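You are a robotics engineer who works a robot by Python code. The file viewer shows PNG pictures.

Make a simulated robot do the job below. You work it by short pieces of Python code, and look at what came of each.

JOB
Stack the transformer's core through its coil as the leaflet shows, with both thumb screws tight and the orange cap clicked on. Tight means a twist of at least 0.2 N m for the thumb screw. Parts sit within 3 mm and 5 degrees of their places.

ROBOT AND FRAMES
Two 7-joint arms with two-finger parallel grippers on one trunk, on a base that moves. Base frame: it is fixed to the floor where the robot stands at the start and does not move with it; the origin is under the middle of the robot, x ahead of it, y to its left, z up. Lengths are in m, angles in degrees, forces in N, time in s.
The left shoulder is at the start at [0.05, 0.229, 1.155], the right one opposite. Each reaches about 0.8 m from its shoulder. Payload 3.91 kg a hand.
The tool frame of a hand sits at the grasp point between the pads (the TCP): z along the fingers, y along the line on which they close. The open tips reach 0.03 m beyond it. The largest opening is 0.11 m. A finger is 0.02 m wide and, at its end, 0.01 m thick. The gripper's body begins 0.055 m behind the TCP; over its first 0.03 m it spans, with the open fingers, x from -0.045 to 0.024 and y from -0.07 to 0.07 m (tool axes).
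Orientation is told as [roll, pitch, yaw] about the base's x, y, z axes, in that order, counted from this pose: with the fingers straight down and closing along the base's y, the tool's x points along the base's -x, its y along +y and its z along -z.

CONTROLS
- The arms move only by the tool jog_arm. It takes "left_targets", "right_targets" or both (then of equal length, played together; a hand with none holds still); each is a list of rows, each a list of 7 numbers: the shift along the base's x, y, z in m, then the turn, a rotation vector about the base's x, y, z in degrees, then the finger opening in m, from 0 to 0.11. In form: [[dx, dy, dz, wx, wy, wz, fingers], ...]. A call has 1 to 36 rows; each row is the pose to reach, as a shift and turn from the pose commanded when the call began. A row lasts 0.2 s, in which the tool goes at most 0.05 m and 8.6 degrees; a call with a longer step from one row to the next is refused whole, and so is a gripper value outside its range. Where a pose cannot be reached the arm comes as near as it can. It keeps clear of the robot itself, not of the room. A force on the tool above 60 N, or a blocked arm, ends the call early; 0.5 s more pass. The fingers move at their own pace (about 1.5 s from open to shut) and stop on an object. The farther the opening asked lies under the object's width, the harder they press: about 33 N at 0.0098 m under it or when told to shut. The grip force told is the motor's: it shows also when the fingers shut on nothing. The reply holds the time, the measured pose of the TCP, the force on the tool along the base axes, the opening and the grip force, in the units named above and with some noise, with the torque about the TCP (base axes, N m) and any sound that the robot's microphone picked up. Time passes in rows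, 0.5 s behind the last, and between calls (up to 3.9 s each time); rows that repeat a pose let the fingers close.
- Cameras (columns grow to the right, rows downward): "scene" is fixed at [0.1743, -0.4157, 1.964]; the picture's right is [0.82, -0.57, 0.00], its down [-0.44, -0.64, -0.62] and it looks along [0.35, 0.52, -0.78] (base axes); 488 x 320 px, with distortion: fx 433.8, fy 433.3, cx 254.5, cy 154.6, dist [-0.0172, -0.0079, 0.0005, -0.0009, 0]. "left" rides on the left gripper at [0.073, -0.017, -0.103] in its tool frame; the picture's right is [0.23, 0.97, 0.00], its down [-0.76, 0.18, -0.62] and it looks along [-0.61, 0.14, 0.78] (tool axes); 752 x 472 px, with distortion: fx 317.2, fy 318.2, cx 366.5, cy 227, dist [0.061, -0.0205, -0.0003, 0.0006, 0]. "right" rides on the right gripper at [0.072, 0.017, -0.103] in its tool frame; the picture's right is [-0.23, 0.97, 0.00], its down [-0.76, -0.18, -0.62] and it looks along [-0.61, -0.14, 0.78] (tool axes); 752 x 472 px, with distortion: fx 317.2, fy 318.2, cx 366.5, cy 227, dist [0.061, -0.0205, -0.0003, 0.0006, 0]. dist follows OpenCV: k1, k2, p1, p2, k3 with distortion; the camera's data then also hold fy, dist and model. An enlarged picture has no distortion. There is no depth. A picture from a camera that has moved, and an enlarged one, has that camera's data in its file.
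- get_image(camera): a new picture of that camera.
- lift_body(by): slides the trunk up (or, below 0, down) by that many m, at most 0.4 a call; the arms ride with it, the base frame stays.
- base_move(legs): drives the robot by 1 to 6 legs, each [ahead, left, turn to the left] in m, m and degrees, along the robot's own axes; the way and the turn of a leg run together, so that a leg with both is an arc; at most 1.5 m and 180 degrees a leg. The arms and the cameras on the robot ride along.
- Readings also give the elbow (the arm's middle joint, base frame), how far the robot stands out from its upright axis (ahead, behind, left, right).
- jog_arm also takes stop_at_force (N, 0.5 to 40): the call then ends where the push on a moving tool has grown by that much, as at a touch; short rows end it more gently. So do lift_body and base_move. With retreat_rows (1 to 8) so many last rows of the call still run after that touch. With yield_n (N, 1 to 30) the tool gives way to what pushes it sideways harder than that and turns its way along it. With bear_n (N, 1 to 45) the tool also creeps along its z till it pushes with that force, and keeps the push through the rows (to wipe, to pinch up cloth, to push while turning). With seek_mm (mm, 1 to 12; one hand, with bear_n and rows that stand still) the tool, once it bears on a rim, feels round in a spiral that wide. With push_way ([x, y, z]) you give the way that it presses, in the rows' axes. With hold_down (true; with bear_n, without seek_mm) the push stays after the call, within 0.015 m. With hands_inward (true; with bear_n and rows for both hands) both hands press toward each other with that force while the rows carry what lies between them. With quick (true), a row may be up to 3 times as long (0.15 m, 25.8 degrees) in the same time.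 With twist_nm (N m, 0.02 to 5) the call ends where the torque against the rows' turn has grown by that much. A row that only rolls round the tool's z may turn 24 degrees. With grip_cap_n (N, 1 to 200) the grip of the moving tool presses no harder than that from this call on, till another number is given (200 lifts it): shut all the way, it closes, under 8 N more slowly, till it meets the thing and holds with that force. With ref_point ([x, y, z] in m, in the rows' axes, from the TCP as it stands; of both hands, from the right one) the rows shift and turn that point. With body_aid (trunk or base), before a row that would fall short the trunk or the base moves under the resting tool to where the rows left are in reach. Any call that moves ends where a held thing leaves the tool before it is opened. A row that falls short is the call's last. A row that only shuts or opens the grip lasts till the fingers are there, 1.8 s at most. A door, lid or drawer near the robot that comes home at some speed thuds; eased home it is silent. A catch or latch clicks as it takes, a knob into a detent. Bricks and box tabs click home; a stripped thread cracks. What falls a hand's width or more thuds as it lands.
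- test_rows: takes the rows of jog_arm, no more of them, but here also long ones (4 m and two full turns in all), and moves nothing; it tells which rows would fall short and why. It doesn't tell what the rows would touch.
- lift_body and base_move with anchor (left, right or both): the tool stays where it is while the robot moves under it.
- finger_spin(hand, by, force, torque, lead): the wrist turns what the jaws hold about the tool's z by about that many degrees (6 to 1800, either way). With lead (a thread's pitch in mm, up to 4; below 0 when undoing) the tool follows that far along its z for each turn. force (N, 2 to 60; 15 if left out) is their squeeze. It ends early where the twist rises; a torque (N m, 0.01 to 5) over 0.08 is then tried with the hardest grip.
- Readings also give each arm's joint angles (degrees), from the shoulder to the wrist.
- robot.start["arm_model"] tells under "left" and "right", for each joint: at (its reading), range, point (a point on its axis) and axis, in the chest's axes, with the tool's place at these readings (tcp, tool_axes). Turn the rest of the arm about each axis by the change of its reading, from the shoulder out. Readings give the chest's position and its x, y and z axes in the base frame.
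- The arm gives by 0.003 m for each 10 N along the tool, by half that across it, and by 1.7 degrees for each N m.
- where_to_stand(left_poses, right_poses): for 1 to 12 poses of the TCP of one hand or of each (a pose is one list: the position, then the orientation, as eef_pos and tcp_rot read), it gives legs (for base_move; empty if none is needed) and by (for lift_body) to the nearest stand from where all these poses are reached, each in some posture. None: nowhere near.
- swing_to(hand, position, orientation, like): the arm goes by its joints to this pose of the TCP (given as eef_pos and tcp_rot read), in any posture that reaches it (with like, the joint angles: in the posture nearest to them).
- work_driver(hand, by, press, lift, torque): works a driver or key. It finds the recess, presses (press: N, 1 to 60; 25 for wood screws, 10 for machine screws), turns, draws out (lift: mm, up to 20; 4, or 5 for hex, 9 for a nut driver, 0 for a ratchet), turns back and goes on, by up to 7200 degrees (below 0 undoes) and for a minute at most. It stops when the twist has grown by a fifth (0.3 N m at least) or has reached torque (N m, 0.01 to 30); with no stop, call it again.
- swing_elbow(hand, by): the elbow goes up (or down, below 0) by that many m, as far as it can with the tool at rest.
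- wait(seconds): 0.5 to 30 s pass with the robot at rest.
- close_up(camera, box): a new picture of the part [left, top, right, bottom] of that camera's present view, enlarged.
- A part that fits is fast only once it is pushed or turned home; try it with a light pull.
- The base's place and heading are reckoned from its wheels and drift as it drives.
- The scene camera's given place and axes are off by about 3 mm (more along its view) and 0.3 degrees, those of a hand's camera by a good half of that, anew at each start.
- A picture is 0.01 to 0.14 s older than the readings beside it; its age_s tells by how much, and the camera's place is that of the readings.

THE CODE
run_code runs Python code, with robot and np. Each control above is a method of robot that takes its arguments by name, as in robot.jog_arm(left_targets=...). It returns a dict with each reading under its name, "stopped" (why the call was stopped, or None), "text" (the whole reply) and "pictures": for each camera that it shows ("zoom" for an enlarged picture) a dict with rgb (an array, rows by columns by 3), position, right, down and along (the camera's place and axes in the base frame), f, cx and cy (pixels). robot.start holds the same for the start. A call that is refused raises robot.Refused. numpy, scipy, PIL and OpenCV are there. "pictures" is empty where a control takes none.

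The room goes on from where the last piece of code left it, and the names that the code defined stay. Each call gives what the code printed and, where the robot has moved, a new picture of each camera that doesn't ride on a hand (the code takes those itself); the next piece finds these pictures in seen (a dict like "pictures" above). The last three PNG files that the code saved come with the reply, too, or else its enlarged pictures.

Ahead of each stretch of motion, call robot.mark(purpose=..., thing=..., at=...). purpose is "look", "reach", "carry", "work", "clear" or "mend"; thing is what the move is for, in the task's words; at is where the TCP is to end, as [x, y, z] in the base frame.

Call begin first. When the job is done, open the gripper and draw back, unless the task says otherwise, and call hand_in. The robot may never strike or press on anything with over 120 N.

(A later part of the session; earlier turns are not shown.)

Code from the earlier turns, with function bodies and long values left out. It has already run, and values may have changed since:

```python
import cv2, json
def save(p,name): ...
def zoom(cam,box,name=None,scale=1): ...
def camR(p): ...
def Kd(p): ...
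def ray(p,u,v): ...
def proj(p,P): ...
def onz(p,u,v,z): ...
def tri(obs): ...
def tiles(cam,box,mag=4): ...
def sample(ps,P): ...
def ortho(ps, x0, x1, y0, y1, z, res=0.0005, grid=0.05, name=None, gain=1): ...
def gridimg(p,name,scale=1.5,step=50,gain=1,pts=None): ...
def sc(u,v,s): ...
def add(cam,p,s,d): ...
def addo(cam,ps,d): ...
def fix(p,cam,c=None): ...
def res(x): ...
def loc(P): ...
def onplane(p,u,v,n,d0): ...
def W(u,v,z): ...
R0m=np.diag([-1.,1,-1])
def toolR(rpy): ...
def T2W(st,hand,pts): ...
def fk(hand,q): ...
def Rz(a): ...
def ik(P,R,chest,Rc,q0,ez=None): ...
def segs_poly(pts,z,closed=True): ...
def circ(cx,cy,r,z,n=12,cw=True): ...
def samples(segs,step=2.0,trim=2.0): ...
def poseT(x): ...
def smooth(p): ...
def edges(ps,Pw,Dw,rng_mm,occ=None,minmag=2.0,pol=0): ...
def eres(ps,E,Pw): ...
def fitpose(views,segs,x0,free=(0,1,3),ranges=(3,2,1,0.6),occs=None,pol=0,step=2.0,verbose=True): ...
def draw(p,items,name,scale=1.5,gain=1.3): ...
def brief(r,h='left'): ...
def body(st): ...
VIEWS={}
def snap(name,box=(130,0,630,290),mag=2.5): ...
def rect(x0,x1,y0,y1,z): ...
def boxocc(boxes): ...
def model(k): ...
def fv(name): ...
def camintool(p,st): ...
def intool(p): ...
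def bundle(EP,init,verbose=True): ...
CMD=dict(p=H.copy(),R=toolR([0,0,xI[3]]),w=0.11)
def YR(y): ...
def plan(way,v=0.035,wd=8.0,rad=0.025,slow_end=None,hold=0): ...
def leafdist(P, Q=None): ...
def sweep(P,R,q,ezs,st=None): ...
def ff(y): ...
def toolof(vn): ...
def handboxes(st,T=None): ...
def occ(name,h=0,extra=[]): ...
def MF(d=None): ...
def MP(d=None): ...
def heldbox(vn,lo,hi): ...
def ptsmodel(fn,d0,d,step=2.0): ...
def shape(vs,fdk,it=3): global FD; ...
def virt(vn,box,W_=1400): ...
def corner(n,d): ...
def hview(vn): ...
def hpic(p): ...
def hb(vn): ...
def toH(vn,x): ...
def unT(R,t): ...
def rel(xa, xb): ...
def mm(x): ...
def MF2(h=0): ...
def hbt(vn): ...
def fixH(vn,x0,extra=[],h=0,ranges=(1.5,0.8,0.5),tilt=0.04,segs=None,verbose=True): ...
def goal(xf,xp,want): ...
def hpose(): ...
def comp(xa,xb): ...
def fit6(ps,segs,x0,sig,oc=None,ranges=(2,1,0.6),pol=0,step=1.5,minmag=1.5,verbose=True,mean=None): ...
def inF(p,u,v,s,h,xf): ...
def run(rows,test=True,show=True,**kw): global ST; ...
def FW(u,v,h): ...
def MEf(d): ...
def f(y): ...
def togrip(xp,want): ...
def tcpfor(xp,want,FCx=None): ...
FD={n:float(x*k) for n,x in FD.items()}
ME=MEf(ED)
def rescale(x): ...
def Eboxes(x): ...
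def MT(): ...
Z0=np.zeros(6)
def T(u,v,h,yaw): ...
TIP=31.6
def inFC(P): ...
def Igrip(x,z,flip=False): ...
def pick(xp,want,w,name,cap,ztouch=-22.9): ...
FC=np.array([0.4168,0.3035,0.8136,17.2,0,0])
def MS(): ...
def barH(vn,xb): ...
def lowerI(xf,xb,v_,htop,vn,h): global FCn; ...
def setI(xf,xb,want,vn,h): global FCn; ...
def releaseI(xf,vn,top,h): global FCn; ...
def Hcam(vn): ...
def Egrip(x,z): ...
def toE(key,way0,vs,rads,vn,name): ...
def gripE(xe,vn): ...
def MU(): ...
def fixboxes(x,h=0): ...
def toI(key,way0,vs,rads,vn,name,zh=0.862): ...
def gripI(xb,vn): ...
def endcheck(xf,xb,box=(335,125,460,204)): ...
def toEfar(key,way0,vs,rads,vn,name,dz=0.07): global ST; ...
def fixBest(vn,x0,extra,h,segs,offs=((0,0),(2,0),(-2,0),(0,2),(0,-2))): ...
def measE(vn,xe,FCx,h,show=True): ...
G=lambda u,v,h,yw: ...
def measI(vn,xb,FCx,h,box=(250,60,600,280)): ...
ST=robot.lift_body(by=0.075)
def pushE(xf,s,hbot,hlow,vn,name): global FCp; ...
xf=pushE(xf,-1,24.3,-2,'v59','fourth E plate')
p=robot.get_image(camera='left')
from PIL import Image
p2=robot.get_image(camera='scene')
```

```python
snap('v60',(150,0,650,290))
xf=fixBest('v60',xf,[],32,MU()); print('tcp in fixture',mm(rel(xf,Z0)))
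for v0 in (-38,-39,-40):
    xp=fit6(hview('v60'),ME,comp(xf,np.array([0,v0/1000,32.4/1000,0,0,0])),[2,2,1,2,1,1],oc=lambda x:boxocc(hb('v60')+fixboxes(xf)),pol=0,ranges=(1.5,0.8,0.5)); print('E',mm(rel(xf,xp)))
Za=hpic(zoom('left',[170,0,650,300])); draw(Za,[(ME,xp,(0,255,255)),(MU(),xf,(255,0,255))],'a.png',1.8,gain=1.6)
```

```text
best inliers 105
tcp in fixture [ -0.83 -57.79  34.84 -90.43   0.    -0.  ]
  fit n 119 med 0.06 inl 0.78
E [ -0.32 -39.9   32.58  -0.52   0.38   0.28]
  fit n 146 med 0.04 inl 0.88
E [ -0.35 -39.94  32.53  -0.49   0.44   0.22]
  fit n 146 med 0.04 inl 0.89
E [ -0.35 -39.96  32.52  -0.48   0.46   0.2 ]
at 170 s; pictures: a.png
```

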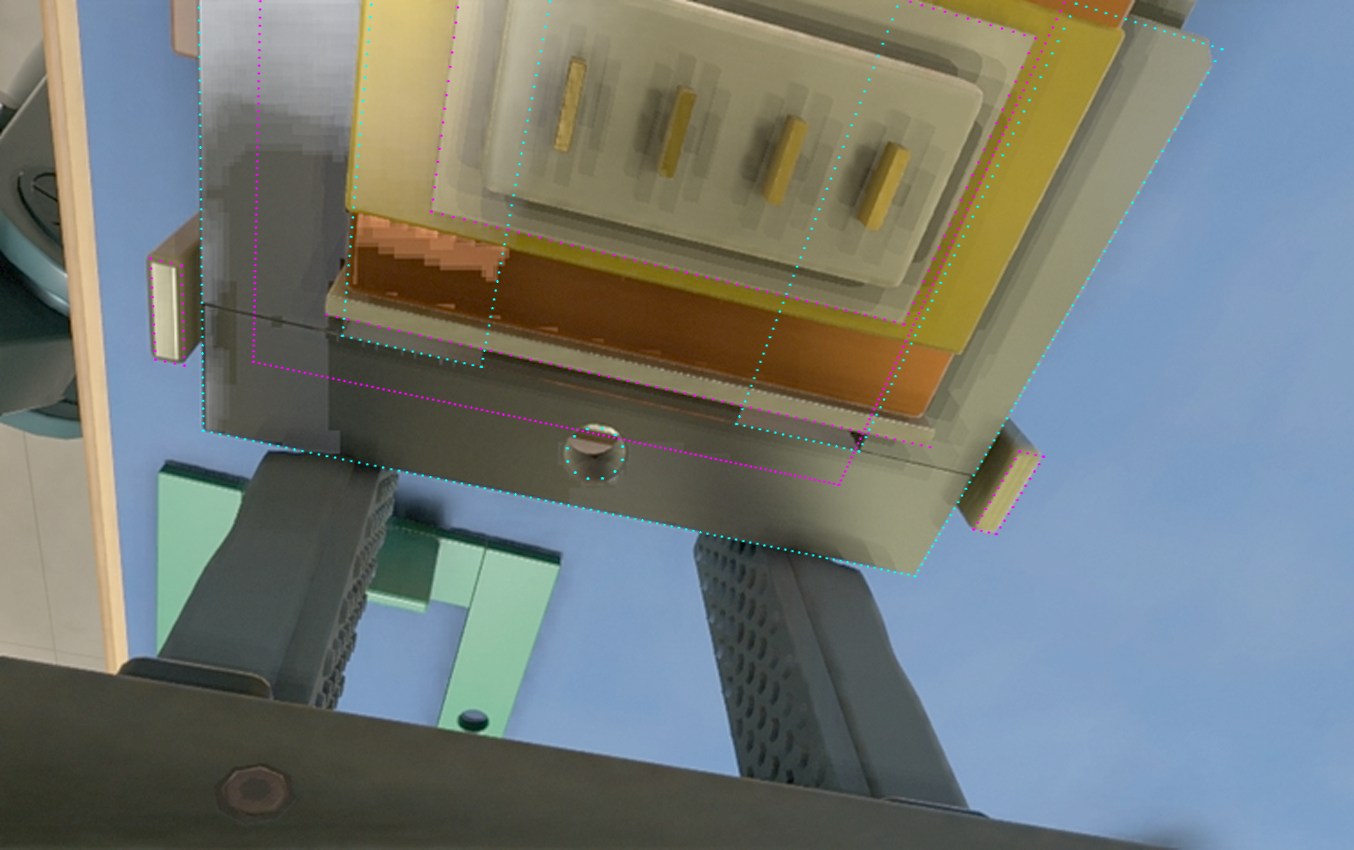

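```python
FCp=comp(hpose(),xf)
G=lambda u,v,h:goal(xf,Z0,(u,v,h,-90))
way=[(*G(-0.5,-59,TIP+5),0.05),(*G(0,-59,TIP+10),0.05),(*G(0,-53,TIP+10),0.05),(*G(0,-48.9,TIP+10),0.05)]
robot.mark(purpose='work',thing='push the fourth E home',at=list(way[-1][0]))
r=run(plan(way,v=[0.003,0.003,0.002,0.001],rad=0.0008),stop_at_force=8)
snap('v61',(150,0,650,290))
xf=fixBest('v61',rel(hpose(),FCp),[],32,MU()); print('tcp in fixture',mm(rel(xf,Z0)))
vt=rel(xf,Z0)[1]*1000+17.85
xp=fit6(hview('v61'),ME,comp(xf,np.array([0,vt/1000,32.4/1000,0,0,0])),[2,2,1,2,1,1],oc=lambda x:boxocc(hb('v61')+fixboxes(xf)),pol=0,ranges=(1.5,0.8,0.5)); print('E',mm(rel(xf,xp)))
Za=hpic(zoom('left',[170,0,650,300])); draw(Za,[(ME,xp,(0,255,255)),(MU(),xf,(255,0,255))],'a.png',1.8,gain=1.6)
```

```text
t 172.7 stop None pos [0.4326, 0.2551, 0.8553] loc [  6.9 -52.7 855.3] rot [0.0, -0.2, -72.6] F [1.0, -2.2, -0.2] T [-0.09, -0.04, -0.03] w 0.05 g 0.3
   q [28.9, 95.4, -85.4, 129.4, 49.9, -45.8, -3.4] elbow [ -19.  155. 1262.] chest [0.1323, -0.0546, 1.2541]
   rows 11 meas-cmd [ 0.6 -1.9  0.4]
  best inliers 129
tcp in fixture [  0.85 -50.18  40.54 -89.93   0.     0.  ]
  fit n 118 med 0.03 inl 0.86
E [  0.05 -32.49  32.29  -0.     0.44   0.23]
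at 173 s; pictures: scene, a.png
```

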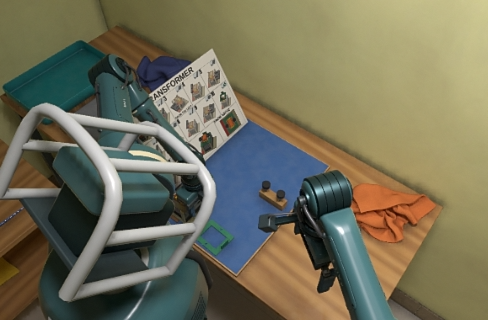

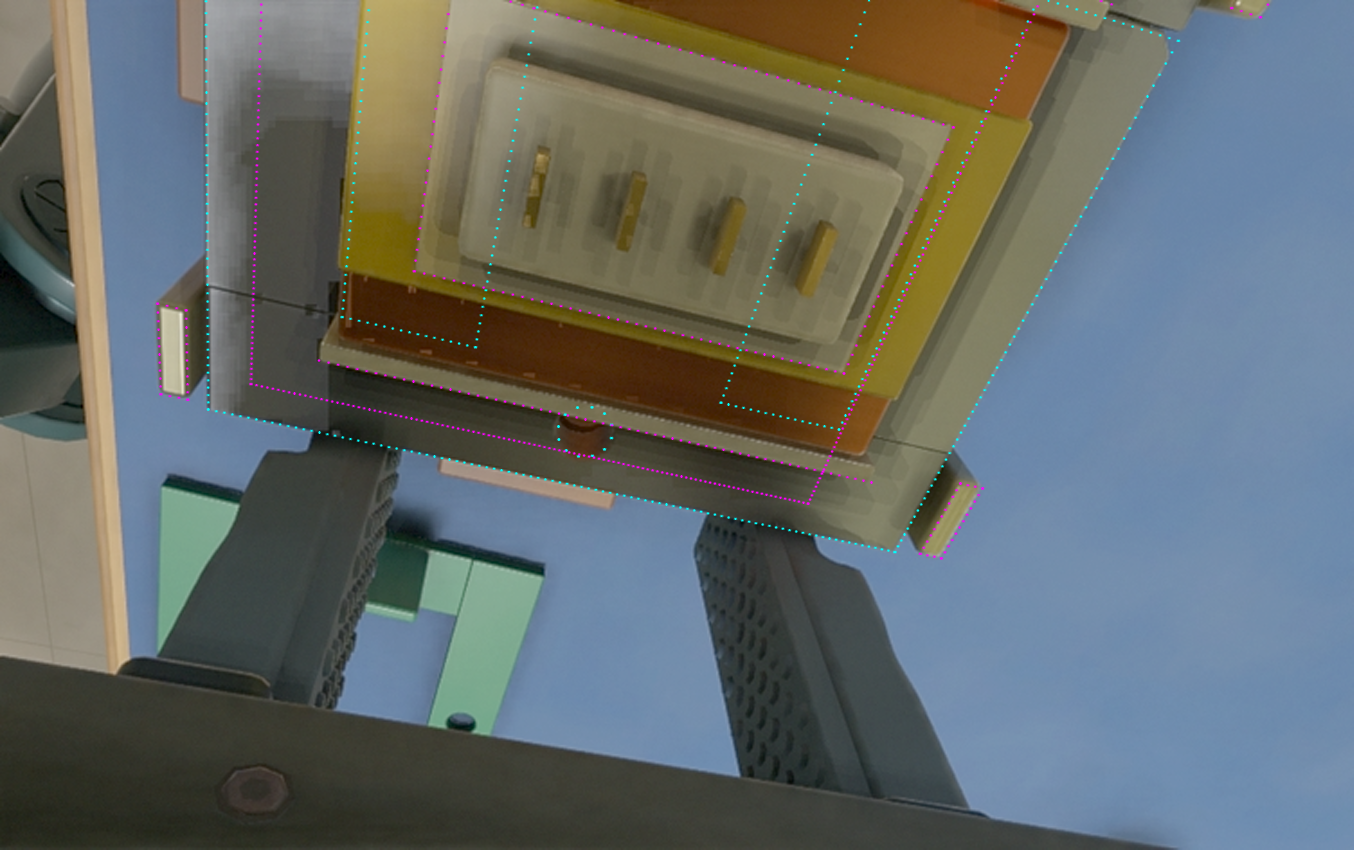

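```python
FCp=comp(hpose(),xf)
d=poseT(FC[:4])[0]@np.array([0,0.0008,0])
r=run([[*(d*0.5),0,0,0,0.05],[*d,0,0,0,0.05]],stop_at_force=8)
snap('v62',(150,0,650,290))
xf=fixBest('v62',rel(hpose(),FCp),[],32,MU()); print('tcp in fixture',mm(rel(xf,Z0)))
xp=fit6(hview('v62'),ME,comp(xf,np.array([0,-0.032,32.4/1000,0,0,0])),[2,2,1,2,1,1],oc=lambda x:boxocc(hb('v62')+fixboxes(xf)),pol=0,ranges=(1.5,0.8,0.5)); print('E',mm(rel(xf,xp)))
Za=hpic(zoom('left',[170,0,650,300])); draw(Za,[(ME,xp,(0,255,255)),(MU(),xf,(255,0,255))],'a.png',1.8,gain=1.6)
```

```text
t 173.4 stop None pos [0.4325, 0.2554, 0.8554] loc [  6.9 -52.4 855.4] rot [0.0, -0.2, -72.6] F [0.2, -2.2, -0.8] T [-0.06, -0.04, -0.05] w 0.05 g 0.0
   q [28.8, 95.5, -85.5, 129.3, 50.0, -45.7, -3.6] elbow [ -19.  155. 1262.] chest [0.1323, -0.0546, 1.2541]
   rows 2 meas-cmd [ 0.8 -2.3  0.5]
  best inliers 130
tcp in fixture [  0.95 -49.78  40.6  -90.01   0.     0.  ]
  fit n 117 med 0.04 inl 0.88
E [  0.08 -32.05  32.26  -0.04   0.52   0.2 ]
at 173 s; pictures: scene, a.png
```

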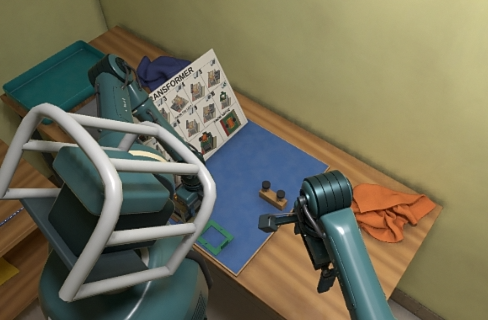

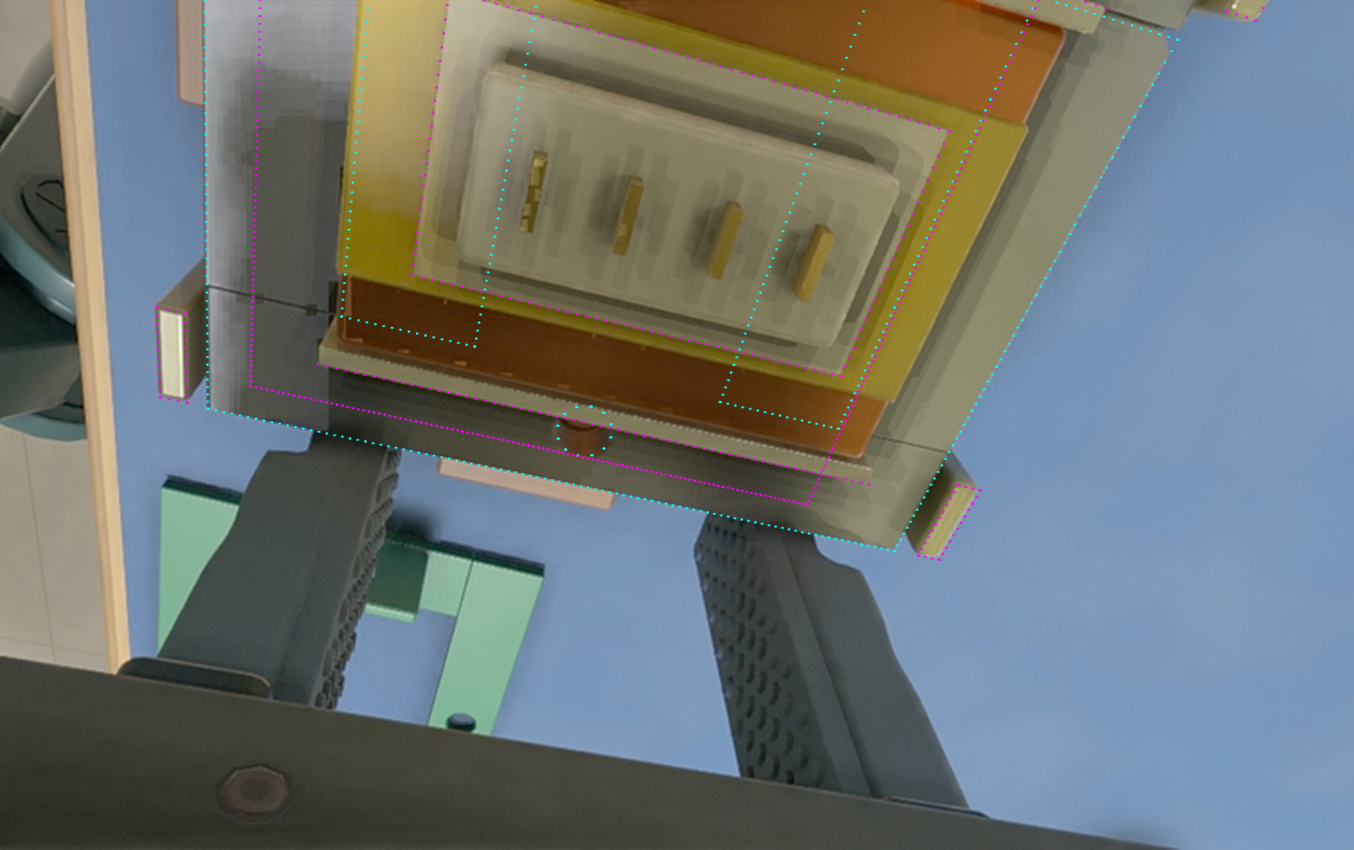

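```python
FCp=comp(hpose(),xf); print(mm(FCp), FC)
ims=[]
for vn in ['v6','v36','v46','v56','v57','v58']:
    p=VIEWS[vn]['full']; im=p['rgb'].copy(); cv2.putText(im,vn,(10,460),0,1,(255,255,0),2); ims.append(im)
    print(vn,inFC(VIEWS[vn]['st']['left_eef_pos']),VIEWS[vn]['st']['left_tcp_rot'])
Image.fromarray(np.vstack([np.hstack(ims[i:i+2]) for i in (0,2,4)])).save('a.png')
zoom('scene',[180,205,250,265],'b.png',1.5)
print(list(VIEWS))
```

```text
[416.25 305.07 814.3   17.    -0.     0.  ] [ 0.4168  0.3035  0.8136 17.2     0.      0.    ]
v6 [-48.1 -37.3  79.1] [-0.1, 0.0, 17.2]
v36 [-46.9 -34.4  72.4] [-0.1, -0.1, 17.6]
v46 [  17.2 -253.4   49.9] [0.0, -0.3, 21.7]
v56 [  0.8 -63.6  82. ] [0.0, -0.2, -72.1]
v57 [ -0.5 -59.4  56.5] [0.0, -0.1, -72.5]
v58 [  0.2 -36.7  56.3] [0.0, -0.2, -72.5]
['v1', 'v2', 'L0', 'R0', 'S0', 'S1', 'v3', 'v4', 'v5', 'v6', 'v7', 'v8', 'v9', 'v10', 'v11', 'v12', 'v13', 'v14', 'v15', 'v16', 'v17', 'v18', 'v19', 'v20', 'v21', 'v22', 'v23', 'v24', 'v25', 'v26', 'v27', 'v28', 'v29', 'v30', 'v31', 'v32', 'v33', 'v34', 'v35a', 'v36', 'v37', 'v38', 'v39', 'v40', 'v41', 'v42', 'v43', 'v44', 'v45', 'v46', 'v47a', 'v47', 'v48', 'v49', 'v50', 'v51', 'v52', 'v53', 'v54', 'v55', 'v56', 'v57', 'v58', 'v59', 'v60', 'v61', 'v62']
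at 173 s; pictures: a.png, b.png
```

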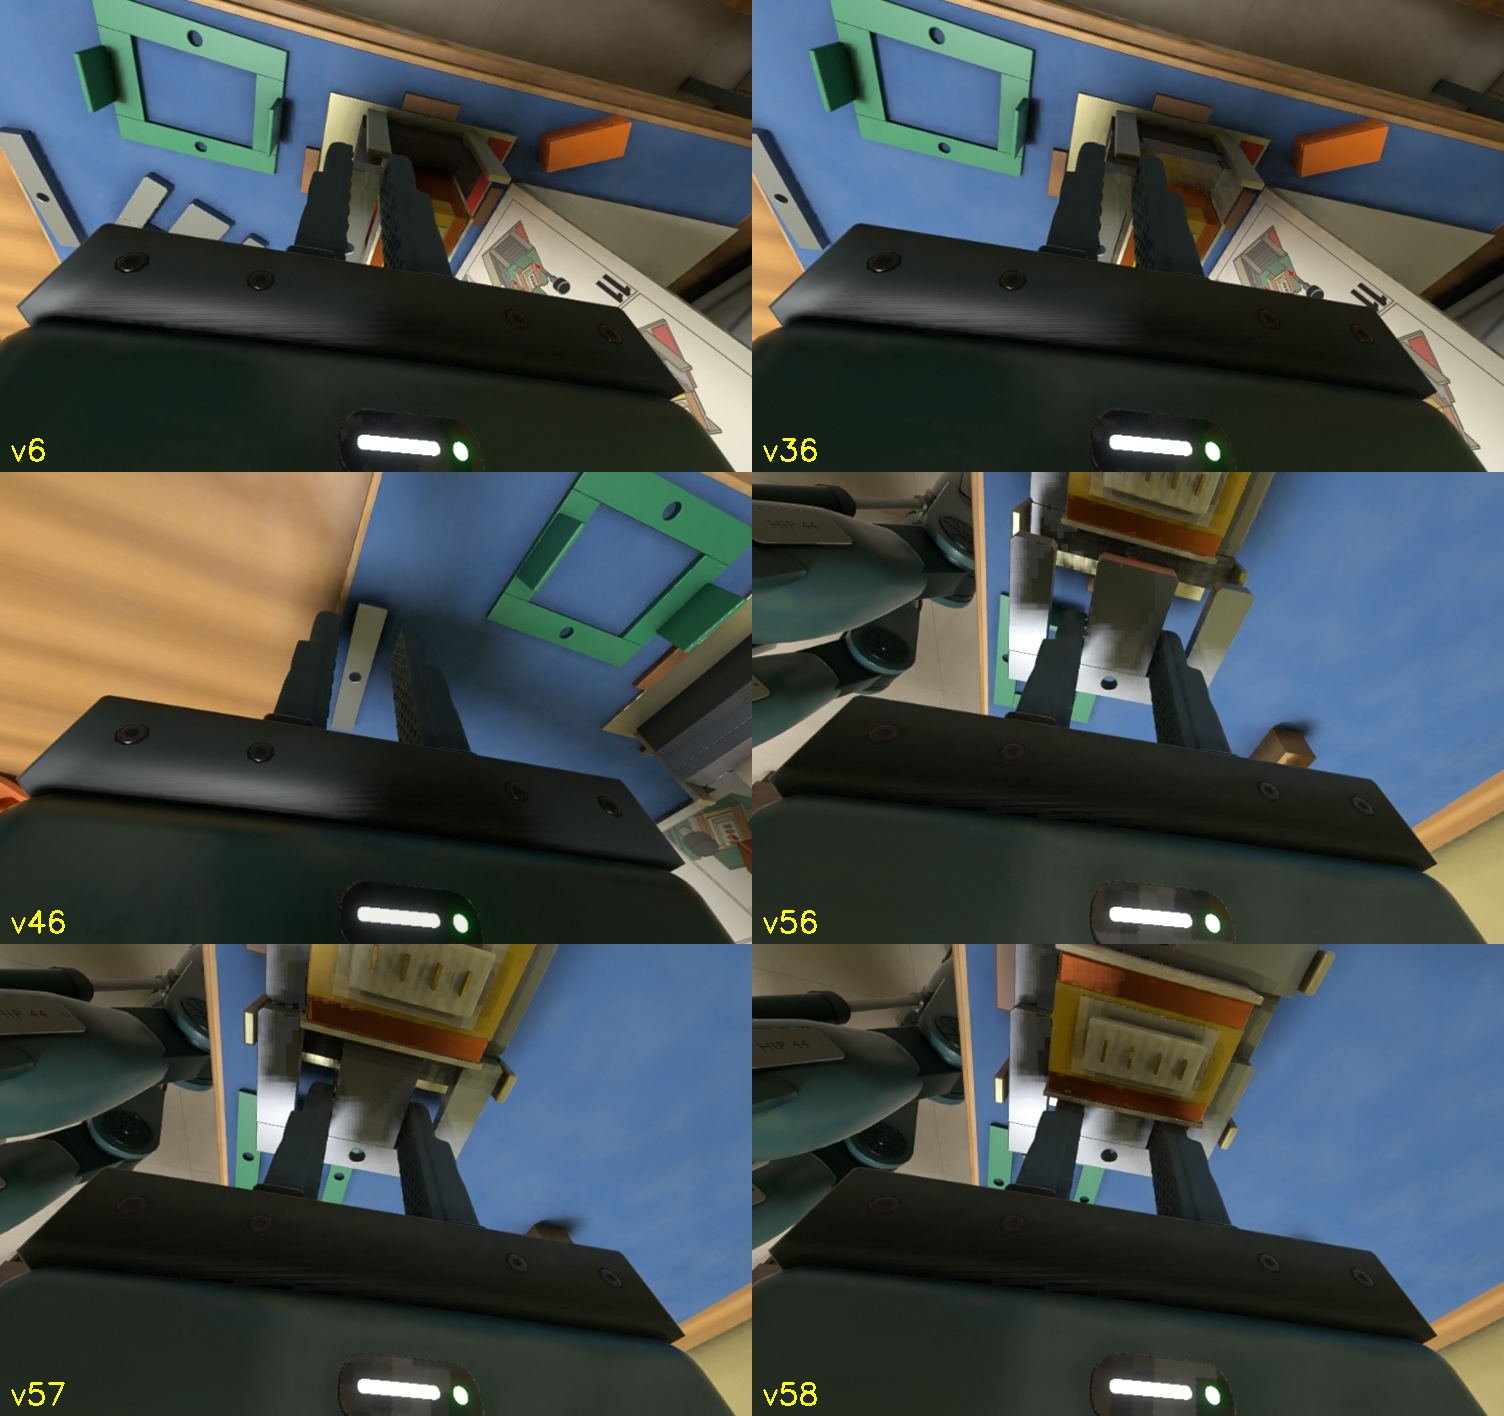

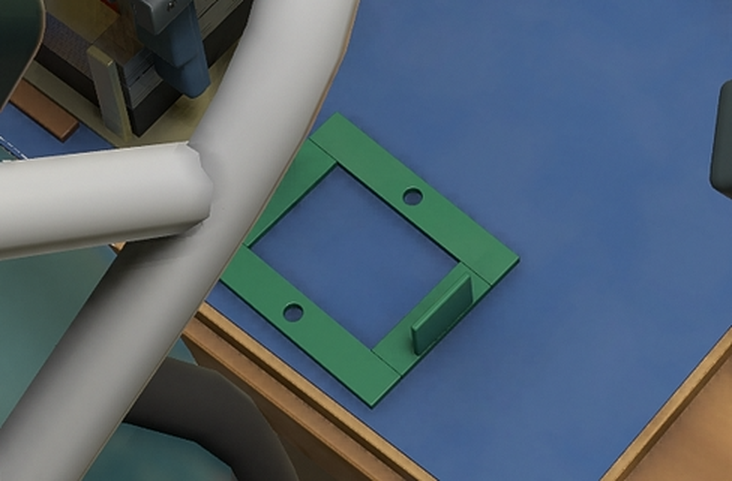

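```python
A=virt('v6',(60,0,320,190)); gridimg(A,'a.png',1,gain=1.5)
B=virt('v46',(470,0,752,215)); gridimg(B,'b.png',1,gain=1.5)
for vn in ('v6','v36','v46'): print(vn,[ (np.round(t['cx']),np.round(t['cy']),np.round(t['f'])) for t in VIEWS[vn]['ts']])
```

```text
v6 [(np.float64(590.0), np.float64(566.0), np.float64(812.0)), (np.float64(96.0), np.float64(568.0), np.float64(815.0)), (np.float64(587.0), np.float64(314.0), np.float64(801.0)), (np.float64(101.0), np.float64(314.0), np.float64(800.0))]
v36 [(np.float64(590.0), np.float64(517.0), np.float64(811.0)), (np.float64(122.0), np.float64(518.0), np.float64(813.0)), (np.float64(587.0), np.float64(314.0), np.float64(801.0)), (np.float64(126.0), np.float64(314.0), np.float64(800.0))]
v46 [(np.float64(294.0), np.float64(467.0), np.float64(806.0)), (np.float64(271.0), np.float64(466.0), np.float64(805.0)), (np.float64(295.0), np.float64(314.0), np.float64(800.0)), (np.float64(271.0), np.float64(314.0), np.float64(800.0))]
at 173 s; pictures: a.png, b.png
```

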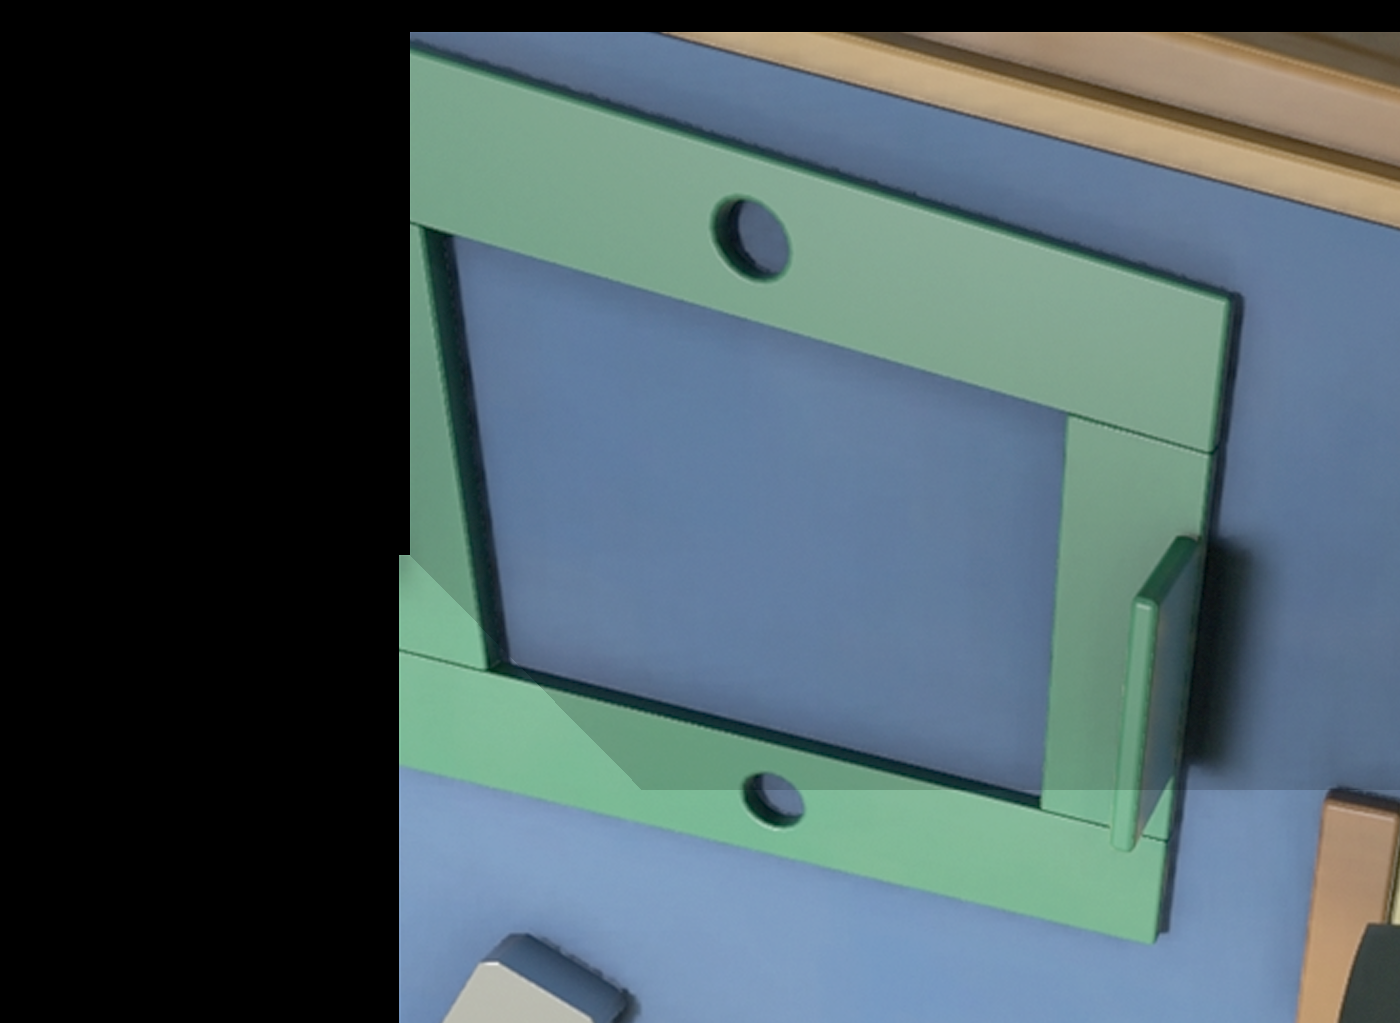

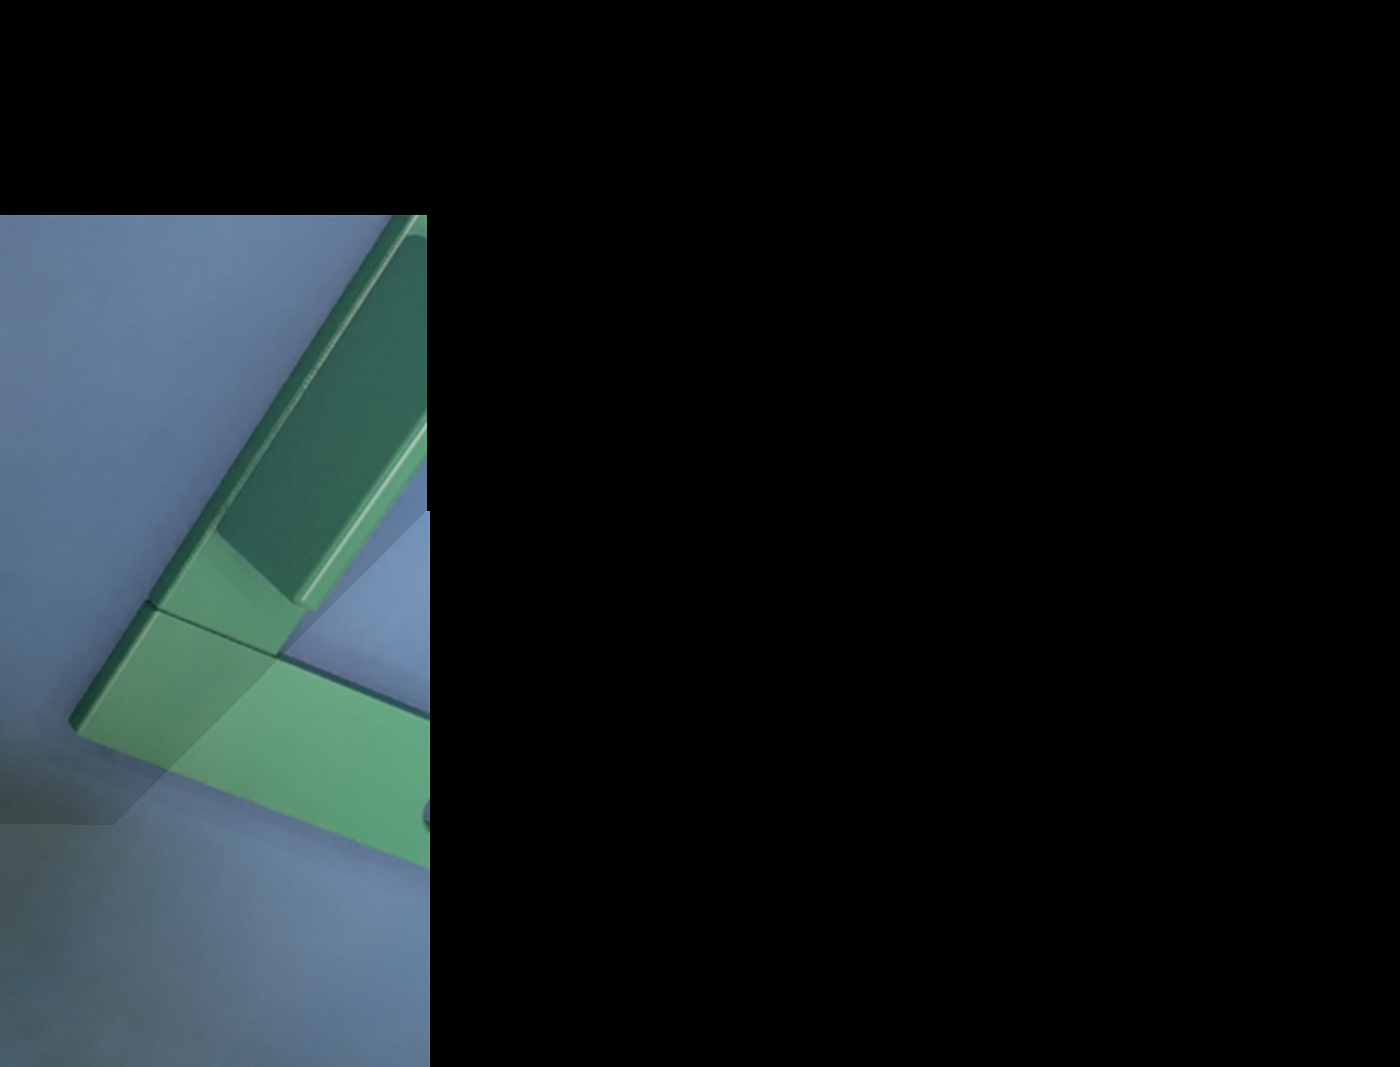

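```python
pts={'o1':(1228,297),'o2':(1155,943),'i1':(1068,415),'i2':(1042,808),'i3':(487,670),'i4':(420,226),'h1':(751,238),'h2':(773,799),'tb1':(1176,537),'tb2':(1198,542)}
for zt in (0.7930,0.794):
    Q={k:inFC(onz(A,*v,zt)) for k,v in pts.items()}; print(zt,Q); print(np.linalg.norm(Q['h1']-Q['h2']),np.linalg.norm(Q['o1']-Q['o2']),np.linalg.norm(Q['i1']-Q['i2']),np.linalg.norm(Q['i1']-Q['i4']))
for zt in (0.812,0.815,0.818,0.821):
    print(zt,[inFC(onz(A,*v,zt)) for v in [(1135,600),(1157,602),(1112,848),(1134,852)]])
```

```text
0.793 {'o1': array([-76.4, -90.6, -20.6]), 'o2': array([  4.2, -94.3, -20.6]), 'i1': array([ -60.6, -107. ,  -20.6]), 'i2': array([ -12.3, -109.3,  -20.6]), 'i3': array([ -15.3, -174.9,  -20.6]), 'i4': array([ -64. , -172.9,  -20.6]), 'h1': array([ -70.7, -139.5,  -20.6]), 'h2': array([  -5.8, -142.6,  -20.6]), 'tb1': array([-50.1, -94.6, -20.6]), 'tb2': array([-50.1, -92.1, -20.6])}
64.97399479791896 80.6848808637653 48.35473089574587 65.98765035974534
0.794 {'o1': array([-76.6, -90.5, -19.6]), 'o2': array([  3.6, -94.1, -19.6]), 'i1': array([ -60.9, -106.7,  -19.6]), 'i2': array([ -12.8, -109. ,  -19.6]), 'i3': array([ -15.9, -174.4,  -19.6]), 'i4': array([ -64.3, -172.4,  -19.6]), 'h1': array([ -70.9, -139.1,  -19.6]), 'h2': array([  -6.3, -142.2,  -19.6]), 'tb1': array([-50.5, -94.4, -19.6]), 'tb2': array([-50.5, -91.9, -19.6])}
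64.67433803294782 80.2807573457052 48.15495820785228 65.78791682368427
0.812 [array([-49.2, -94.8,  -1.6]), array([-49.5, -92.5,  -1.6]), array([-19.3, -96.1,  -1.6]), array([-19.3, -93.6,  -1.6])]
0.815 [array([-50.4, -94.1,   1.4]), array([-50.7, -91.8,   1.4]), array([-20.9, -95.5,   1.4]), array([-21. , -93. ,   1.4])]
0.818 [array([-51.6, -93.4,   4.4]), array([-51.9, -91.2,   4.4]), array([-22.6, -94.8,   4.4]), array([-22.7, -92.3,   4.4])]
0.821 [array([-52.8, -92.8,   7.4]), array([-53.1, -90.6,   7.4]), array([-24.3, -94.1,   7.4]), array([-24.4, -91.7,   7.4])]
at 173 s; pictures: none, as the robot has not moved
```

```python
GD=dict(ox=48,oy=40,ix=32.6,iy=24.0,t0=45.1,t1=47.8,ty=14.5,th=23.5,pt=3.5)
def MG(d=None,tabs=True):
    d=d or GD; m=rect(-d['ox'],d['ox'],-d['oy'],d['oy'],0)+rect(-d['ix'],d['ix'],-d['iy'],d['iy'],0)+circ(0,32,3.6,0)+circ(0,-32,3.6,0)
    if tabs: m+=rect(d['t0'],d['t1'],-d['ty'],d['ty'],d['th'])+rect(-d['t1'],-d['t0'],-d['ty'],d['ty'],d['th'])
    return m
def Gboxes(x,d=None):
    d=d or GD; T=poseT(x); b=[]
    for s in (-1,1):
        a0,a1=sorted((s*(d['t0']+.2),s*(d['t1']-.2))); b.append((T,(a0,-d['ty']+.2,0),(a1,d['ty']-.2,d['th']-.3)))
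        a0,a1=sorted((s*(d['ix']+.2),s*(d['ox']-.2))); b.append((T,(a0,-d['oy']+.2,-d['pt']),(a1,d['oy']-.2,-.3)))
        a0,a1=sorted((s*(d['iy']+.2),s*(d['oy']-.2))); b.append((T,(-d['ox']+.2,a0,-d['pt']),(d['ox']-.2,a1,-.3)))
    return b
GW=np.r_[FW(-38.6,-140.6,-20.0),17.2+87.25,0,0]
way=[(FW(0,-62,42),-72.8,0.05),(FW(-14,-100,47),-45,0.075),(FW(-38.6,-140.6,TIP+13),17.2-2.75,0.11)]
rows=plan(way,v=[0.012,0.025,0.025],wd=8,rad=0.015)
print(len(rows),robot.test_rows(left_targets=rows)['text'])
robot.mark(purpose='reach',thing='green frame',at=list(FW(-38.6,-140.6,TIP-17)))
r=run(rows)
if r:
    snap('v63',(60,0,700,330))
    Image.fromarray(VIEWS['v63']['full']['rgb']).save('a.png')
```

```text
14 every row is in reach
t 176.5 stop None pos [0.4226, 0.1575, 0.8584] loc [ -31.9 -142.8  858.4] rot [0.0, -0.3, 15.2] F [-1.4, 0.2, -1.0] T [0.01, 0.0, -0.01] w 0.1076 g 0.1
   q [26.6, 78.9, -78.0, 135.7, 42.6, -65.8, 99.6] elbow [   8.  121. 1185.] chest [0.1322, -0.0544, 1.2541]
   rows 14 meas-cmd [ 1.1 -0.3  0.2]
at 176 s; pictures: scene, a.png
```

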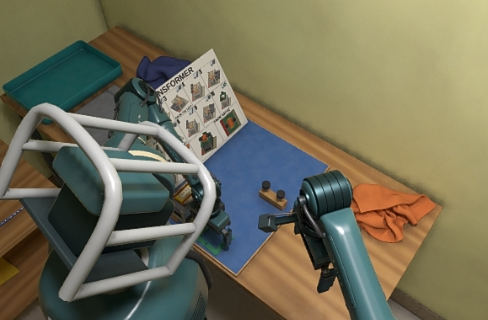

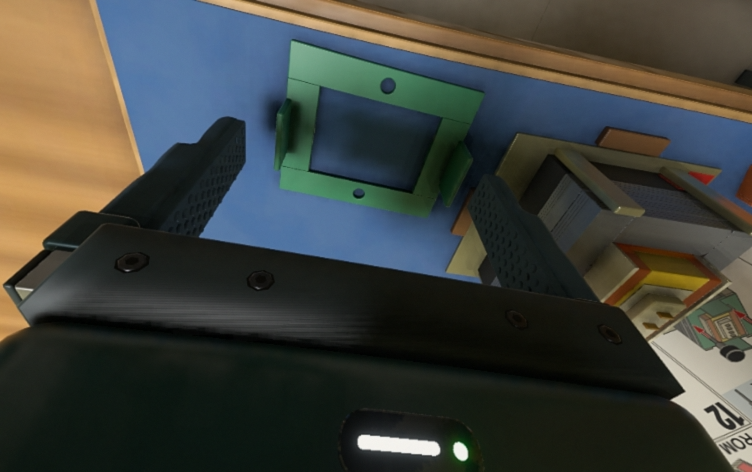

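```python
xg=rel(hpose(),GW); xg[4:]=0; print(mm(xg))
ps=hview('v63')
xg=fit6(ps,MG(tabs=False),xg,[5,5,3,2,0.3,0.3],oc=lambda x:boxocc(hb('v63')+Gboxes(x)),ranges=(3,1.5,0.8,0.5)); print(mm(xg))
Za=hpic(zoom('left',[250,25,510,230])); draw(Za,[(MG(),xg,(255,0,255))],'a.png',1.8,gain=1.6)
```

```text
[ -0.   -0.  -64.6  90.    0.    0. ]
  fit n 347 med 0.12 inl 0.73
[  3.8    3.8  -64.79  89.45  -0.03   0.01]
at 176 s; pictures: a.png
```

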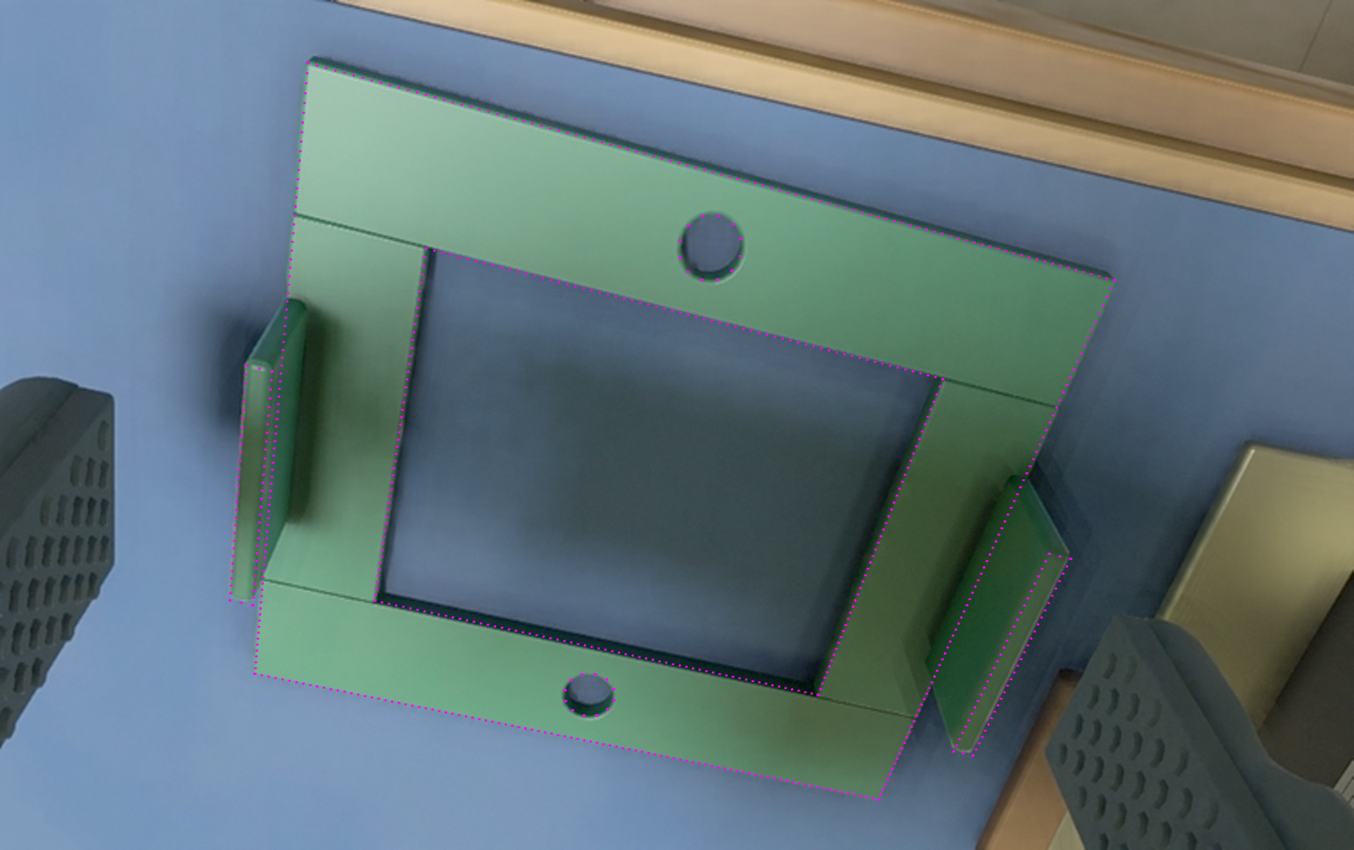

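```python
GD.update(th=22.0,pt=3.0,ty=14.8)
p,R=togrip(xg,(0,0,-33.0,90))
p1=p.copy(); p1[2]=CMD['p'][2]-0.006
r=run(plan([(p1,R,0.11),(p,R,0.11)],v=[0.006,0.01],rad=0.002),stop_at_force=5)
assert r and not r['stopped']
robot.mark(purpose='reach',thing='grip the green frame by its tabs',at=list(p))
r=run([[0,0,0,0,0,0,0.08]],grip_cap_n=20)
snap('v64',(130,0,630,290))
xg=fit6(hview('v64'),MG(tabs=False),np.array([0,0,-0.033,90,0,0]),[5,5,3,2,1,1],oc=lambda x:boxocc(hb('v64')+Gboxes(x)),ranges=(2,1.5,0.8,0.5)); print(mm(xg))
Za=hpic(zoom('left',[190,20,570,270])); draw(Za,[(MG(),xg,(255,0,255))],'a.png',1.8,gain=1.6)
```

```text
t 178.3 stop None pos [0.425, 0.1604, 0.8257] loc [ -28.8 -140.8  825.7] rot [0.1, -0.3, 14.6] F [-0.4, -0.9, 0.3] T [-0.03, -0.02, 0.0] w 0.1076 g 0.1
   q [24.3, 76.0, -79.3, 129.9, 39.6, -62.3, 98.4] elbow [   9.  115. 1171.] chest [0.1323, -0.0543, 1.2541]
   rows 5 meas-cmd [ 0.8 -2.  -0.7]
t 179.2 stop None pos [0.4239, 0.1615, 0.8263] loc [ -29.5 -139.4  826.3] rot [0.1, -0.3, 14.6] F [-0.4, -0.8, -0.1] T [-0.05, 0.05, 0.02] w 0.0956 g 19.6
   q [24.2, 76.0, -79.3, 130.0, 39.5, -62.2, 98.5] elbow [   8.  117. 1169.] chest [0.1322, -0.0544, 1.2541]
   rows 1 meas-cmd [-0.3 -0.9 -0.1]
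  fit n 346 med 0.14 inl 0.67
[  0.7    0.15 -32.14  89.87  -0.02   0.28]
at 179 s; pictures: scene, a.png
```

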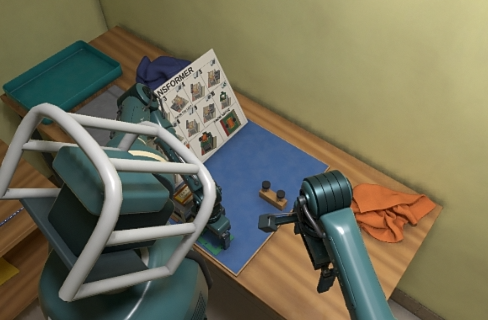

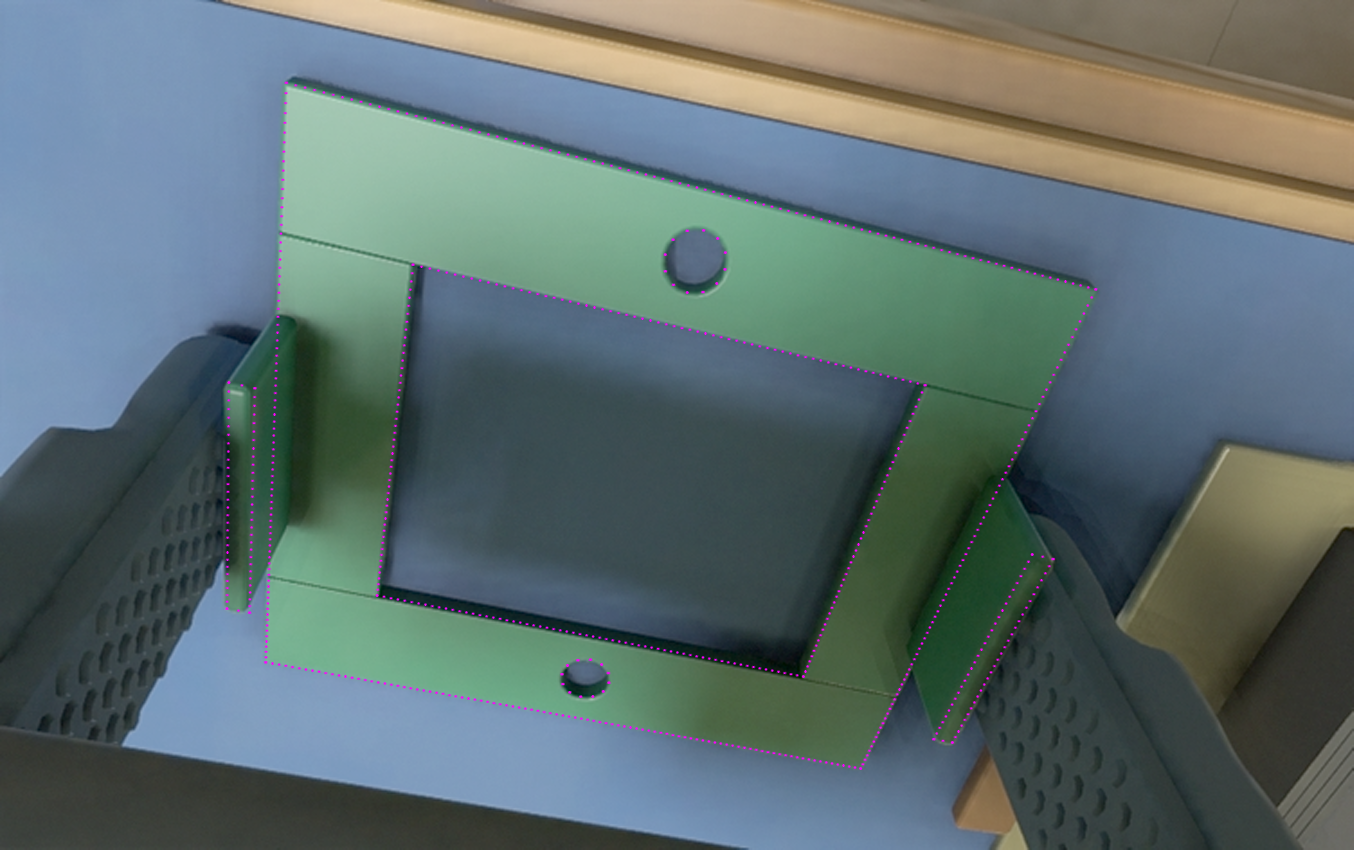

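```python
xg0=xg.copy(); xg0[4:]=0
pF,yF=tcpfor(xg0,(0,0,56.5,0),FCp); print(inFC(pF),yF)
y0=np.degrees(np.arctan2(*(CMD['R']@R0m)[[1,0],0]))
way=[(CMD['p']+[0,0,0.012],y0,0.08),(FW(-10,-135,75),y0-35,0.08),(FW(3,-105,107),y0-60,0.08),(pF+[0,0,0.018],yF,0.08),(pF,yF,0.08)]
rows=plan(way,v=[0.012,0.025,0.025,0.025,0.008],wd=7,rad=[0.008,0.02,0.02,0.008])
print(len(rows),robot.test_rows(left_targets=rows)['text'])
robot.mark(purpose='carry',thing='green frame onto the stack',at=list(pF-[0,0,0.021]))
r=run(rows)
if r:
    snap('v65',(130,0,630,290))
    xf=rel(hpose(),FCp); xf[4:]=0
    xg=fit6(hview('v65'),MG(tabs=False),xg,[2,2,2,2,1,1],oc=lambda x:boxocc(hb('v65')+Gboxes(x)+fixboxes(xf,32)),ranges=(0.8,0.5)); print('frame in hand',mm(xg))
    xf=fixBest('v65',xf,Gboxes(xg),32,MU()); print('frame in fixture',mm(rel(xf,xg)))
    Za=hpic(zoom('left',[190,20,570,270])); draw(Za,[(MG(),xg,(255,0,255)),(MU(),xf,(0,255,255))],'a.png',1.8,gain=1.6)
```

```text
[-0.2  2.4 89.3] -72.86708888210308
17 every row is in reach
t 183.0 stop None pos [0.4164, 0.3056, 0.9024] loc [  6.5   0.3 902.4] rot [-0.3, 0.0, -72.4] F [0.1, 0.3, -1.2] T [0.04, 0.0, -0.02] w 0.0957 g 19.1
   q [28.5, 110.7, -85.6, 133.2, 60.7, -38.6, -16.6] elbow [ -60.  164. 1335.] chest [0.1321, -0.0544, 1.2532]
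   rows 17 meas-cmd [ 0.5 -0.1 -0.5]
  fit n 346 med 0.03 inl 0.71
frame in hand [  0.38   0.01 -31.56  89.88   0.4    0.07]
  best inliers 114
frame in fixture [-0.28  0.7  56.41  0.5   0.4   0.08]
at 183 s; pictures: scene, a.png
```

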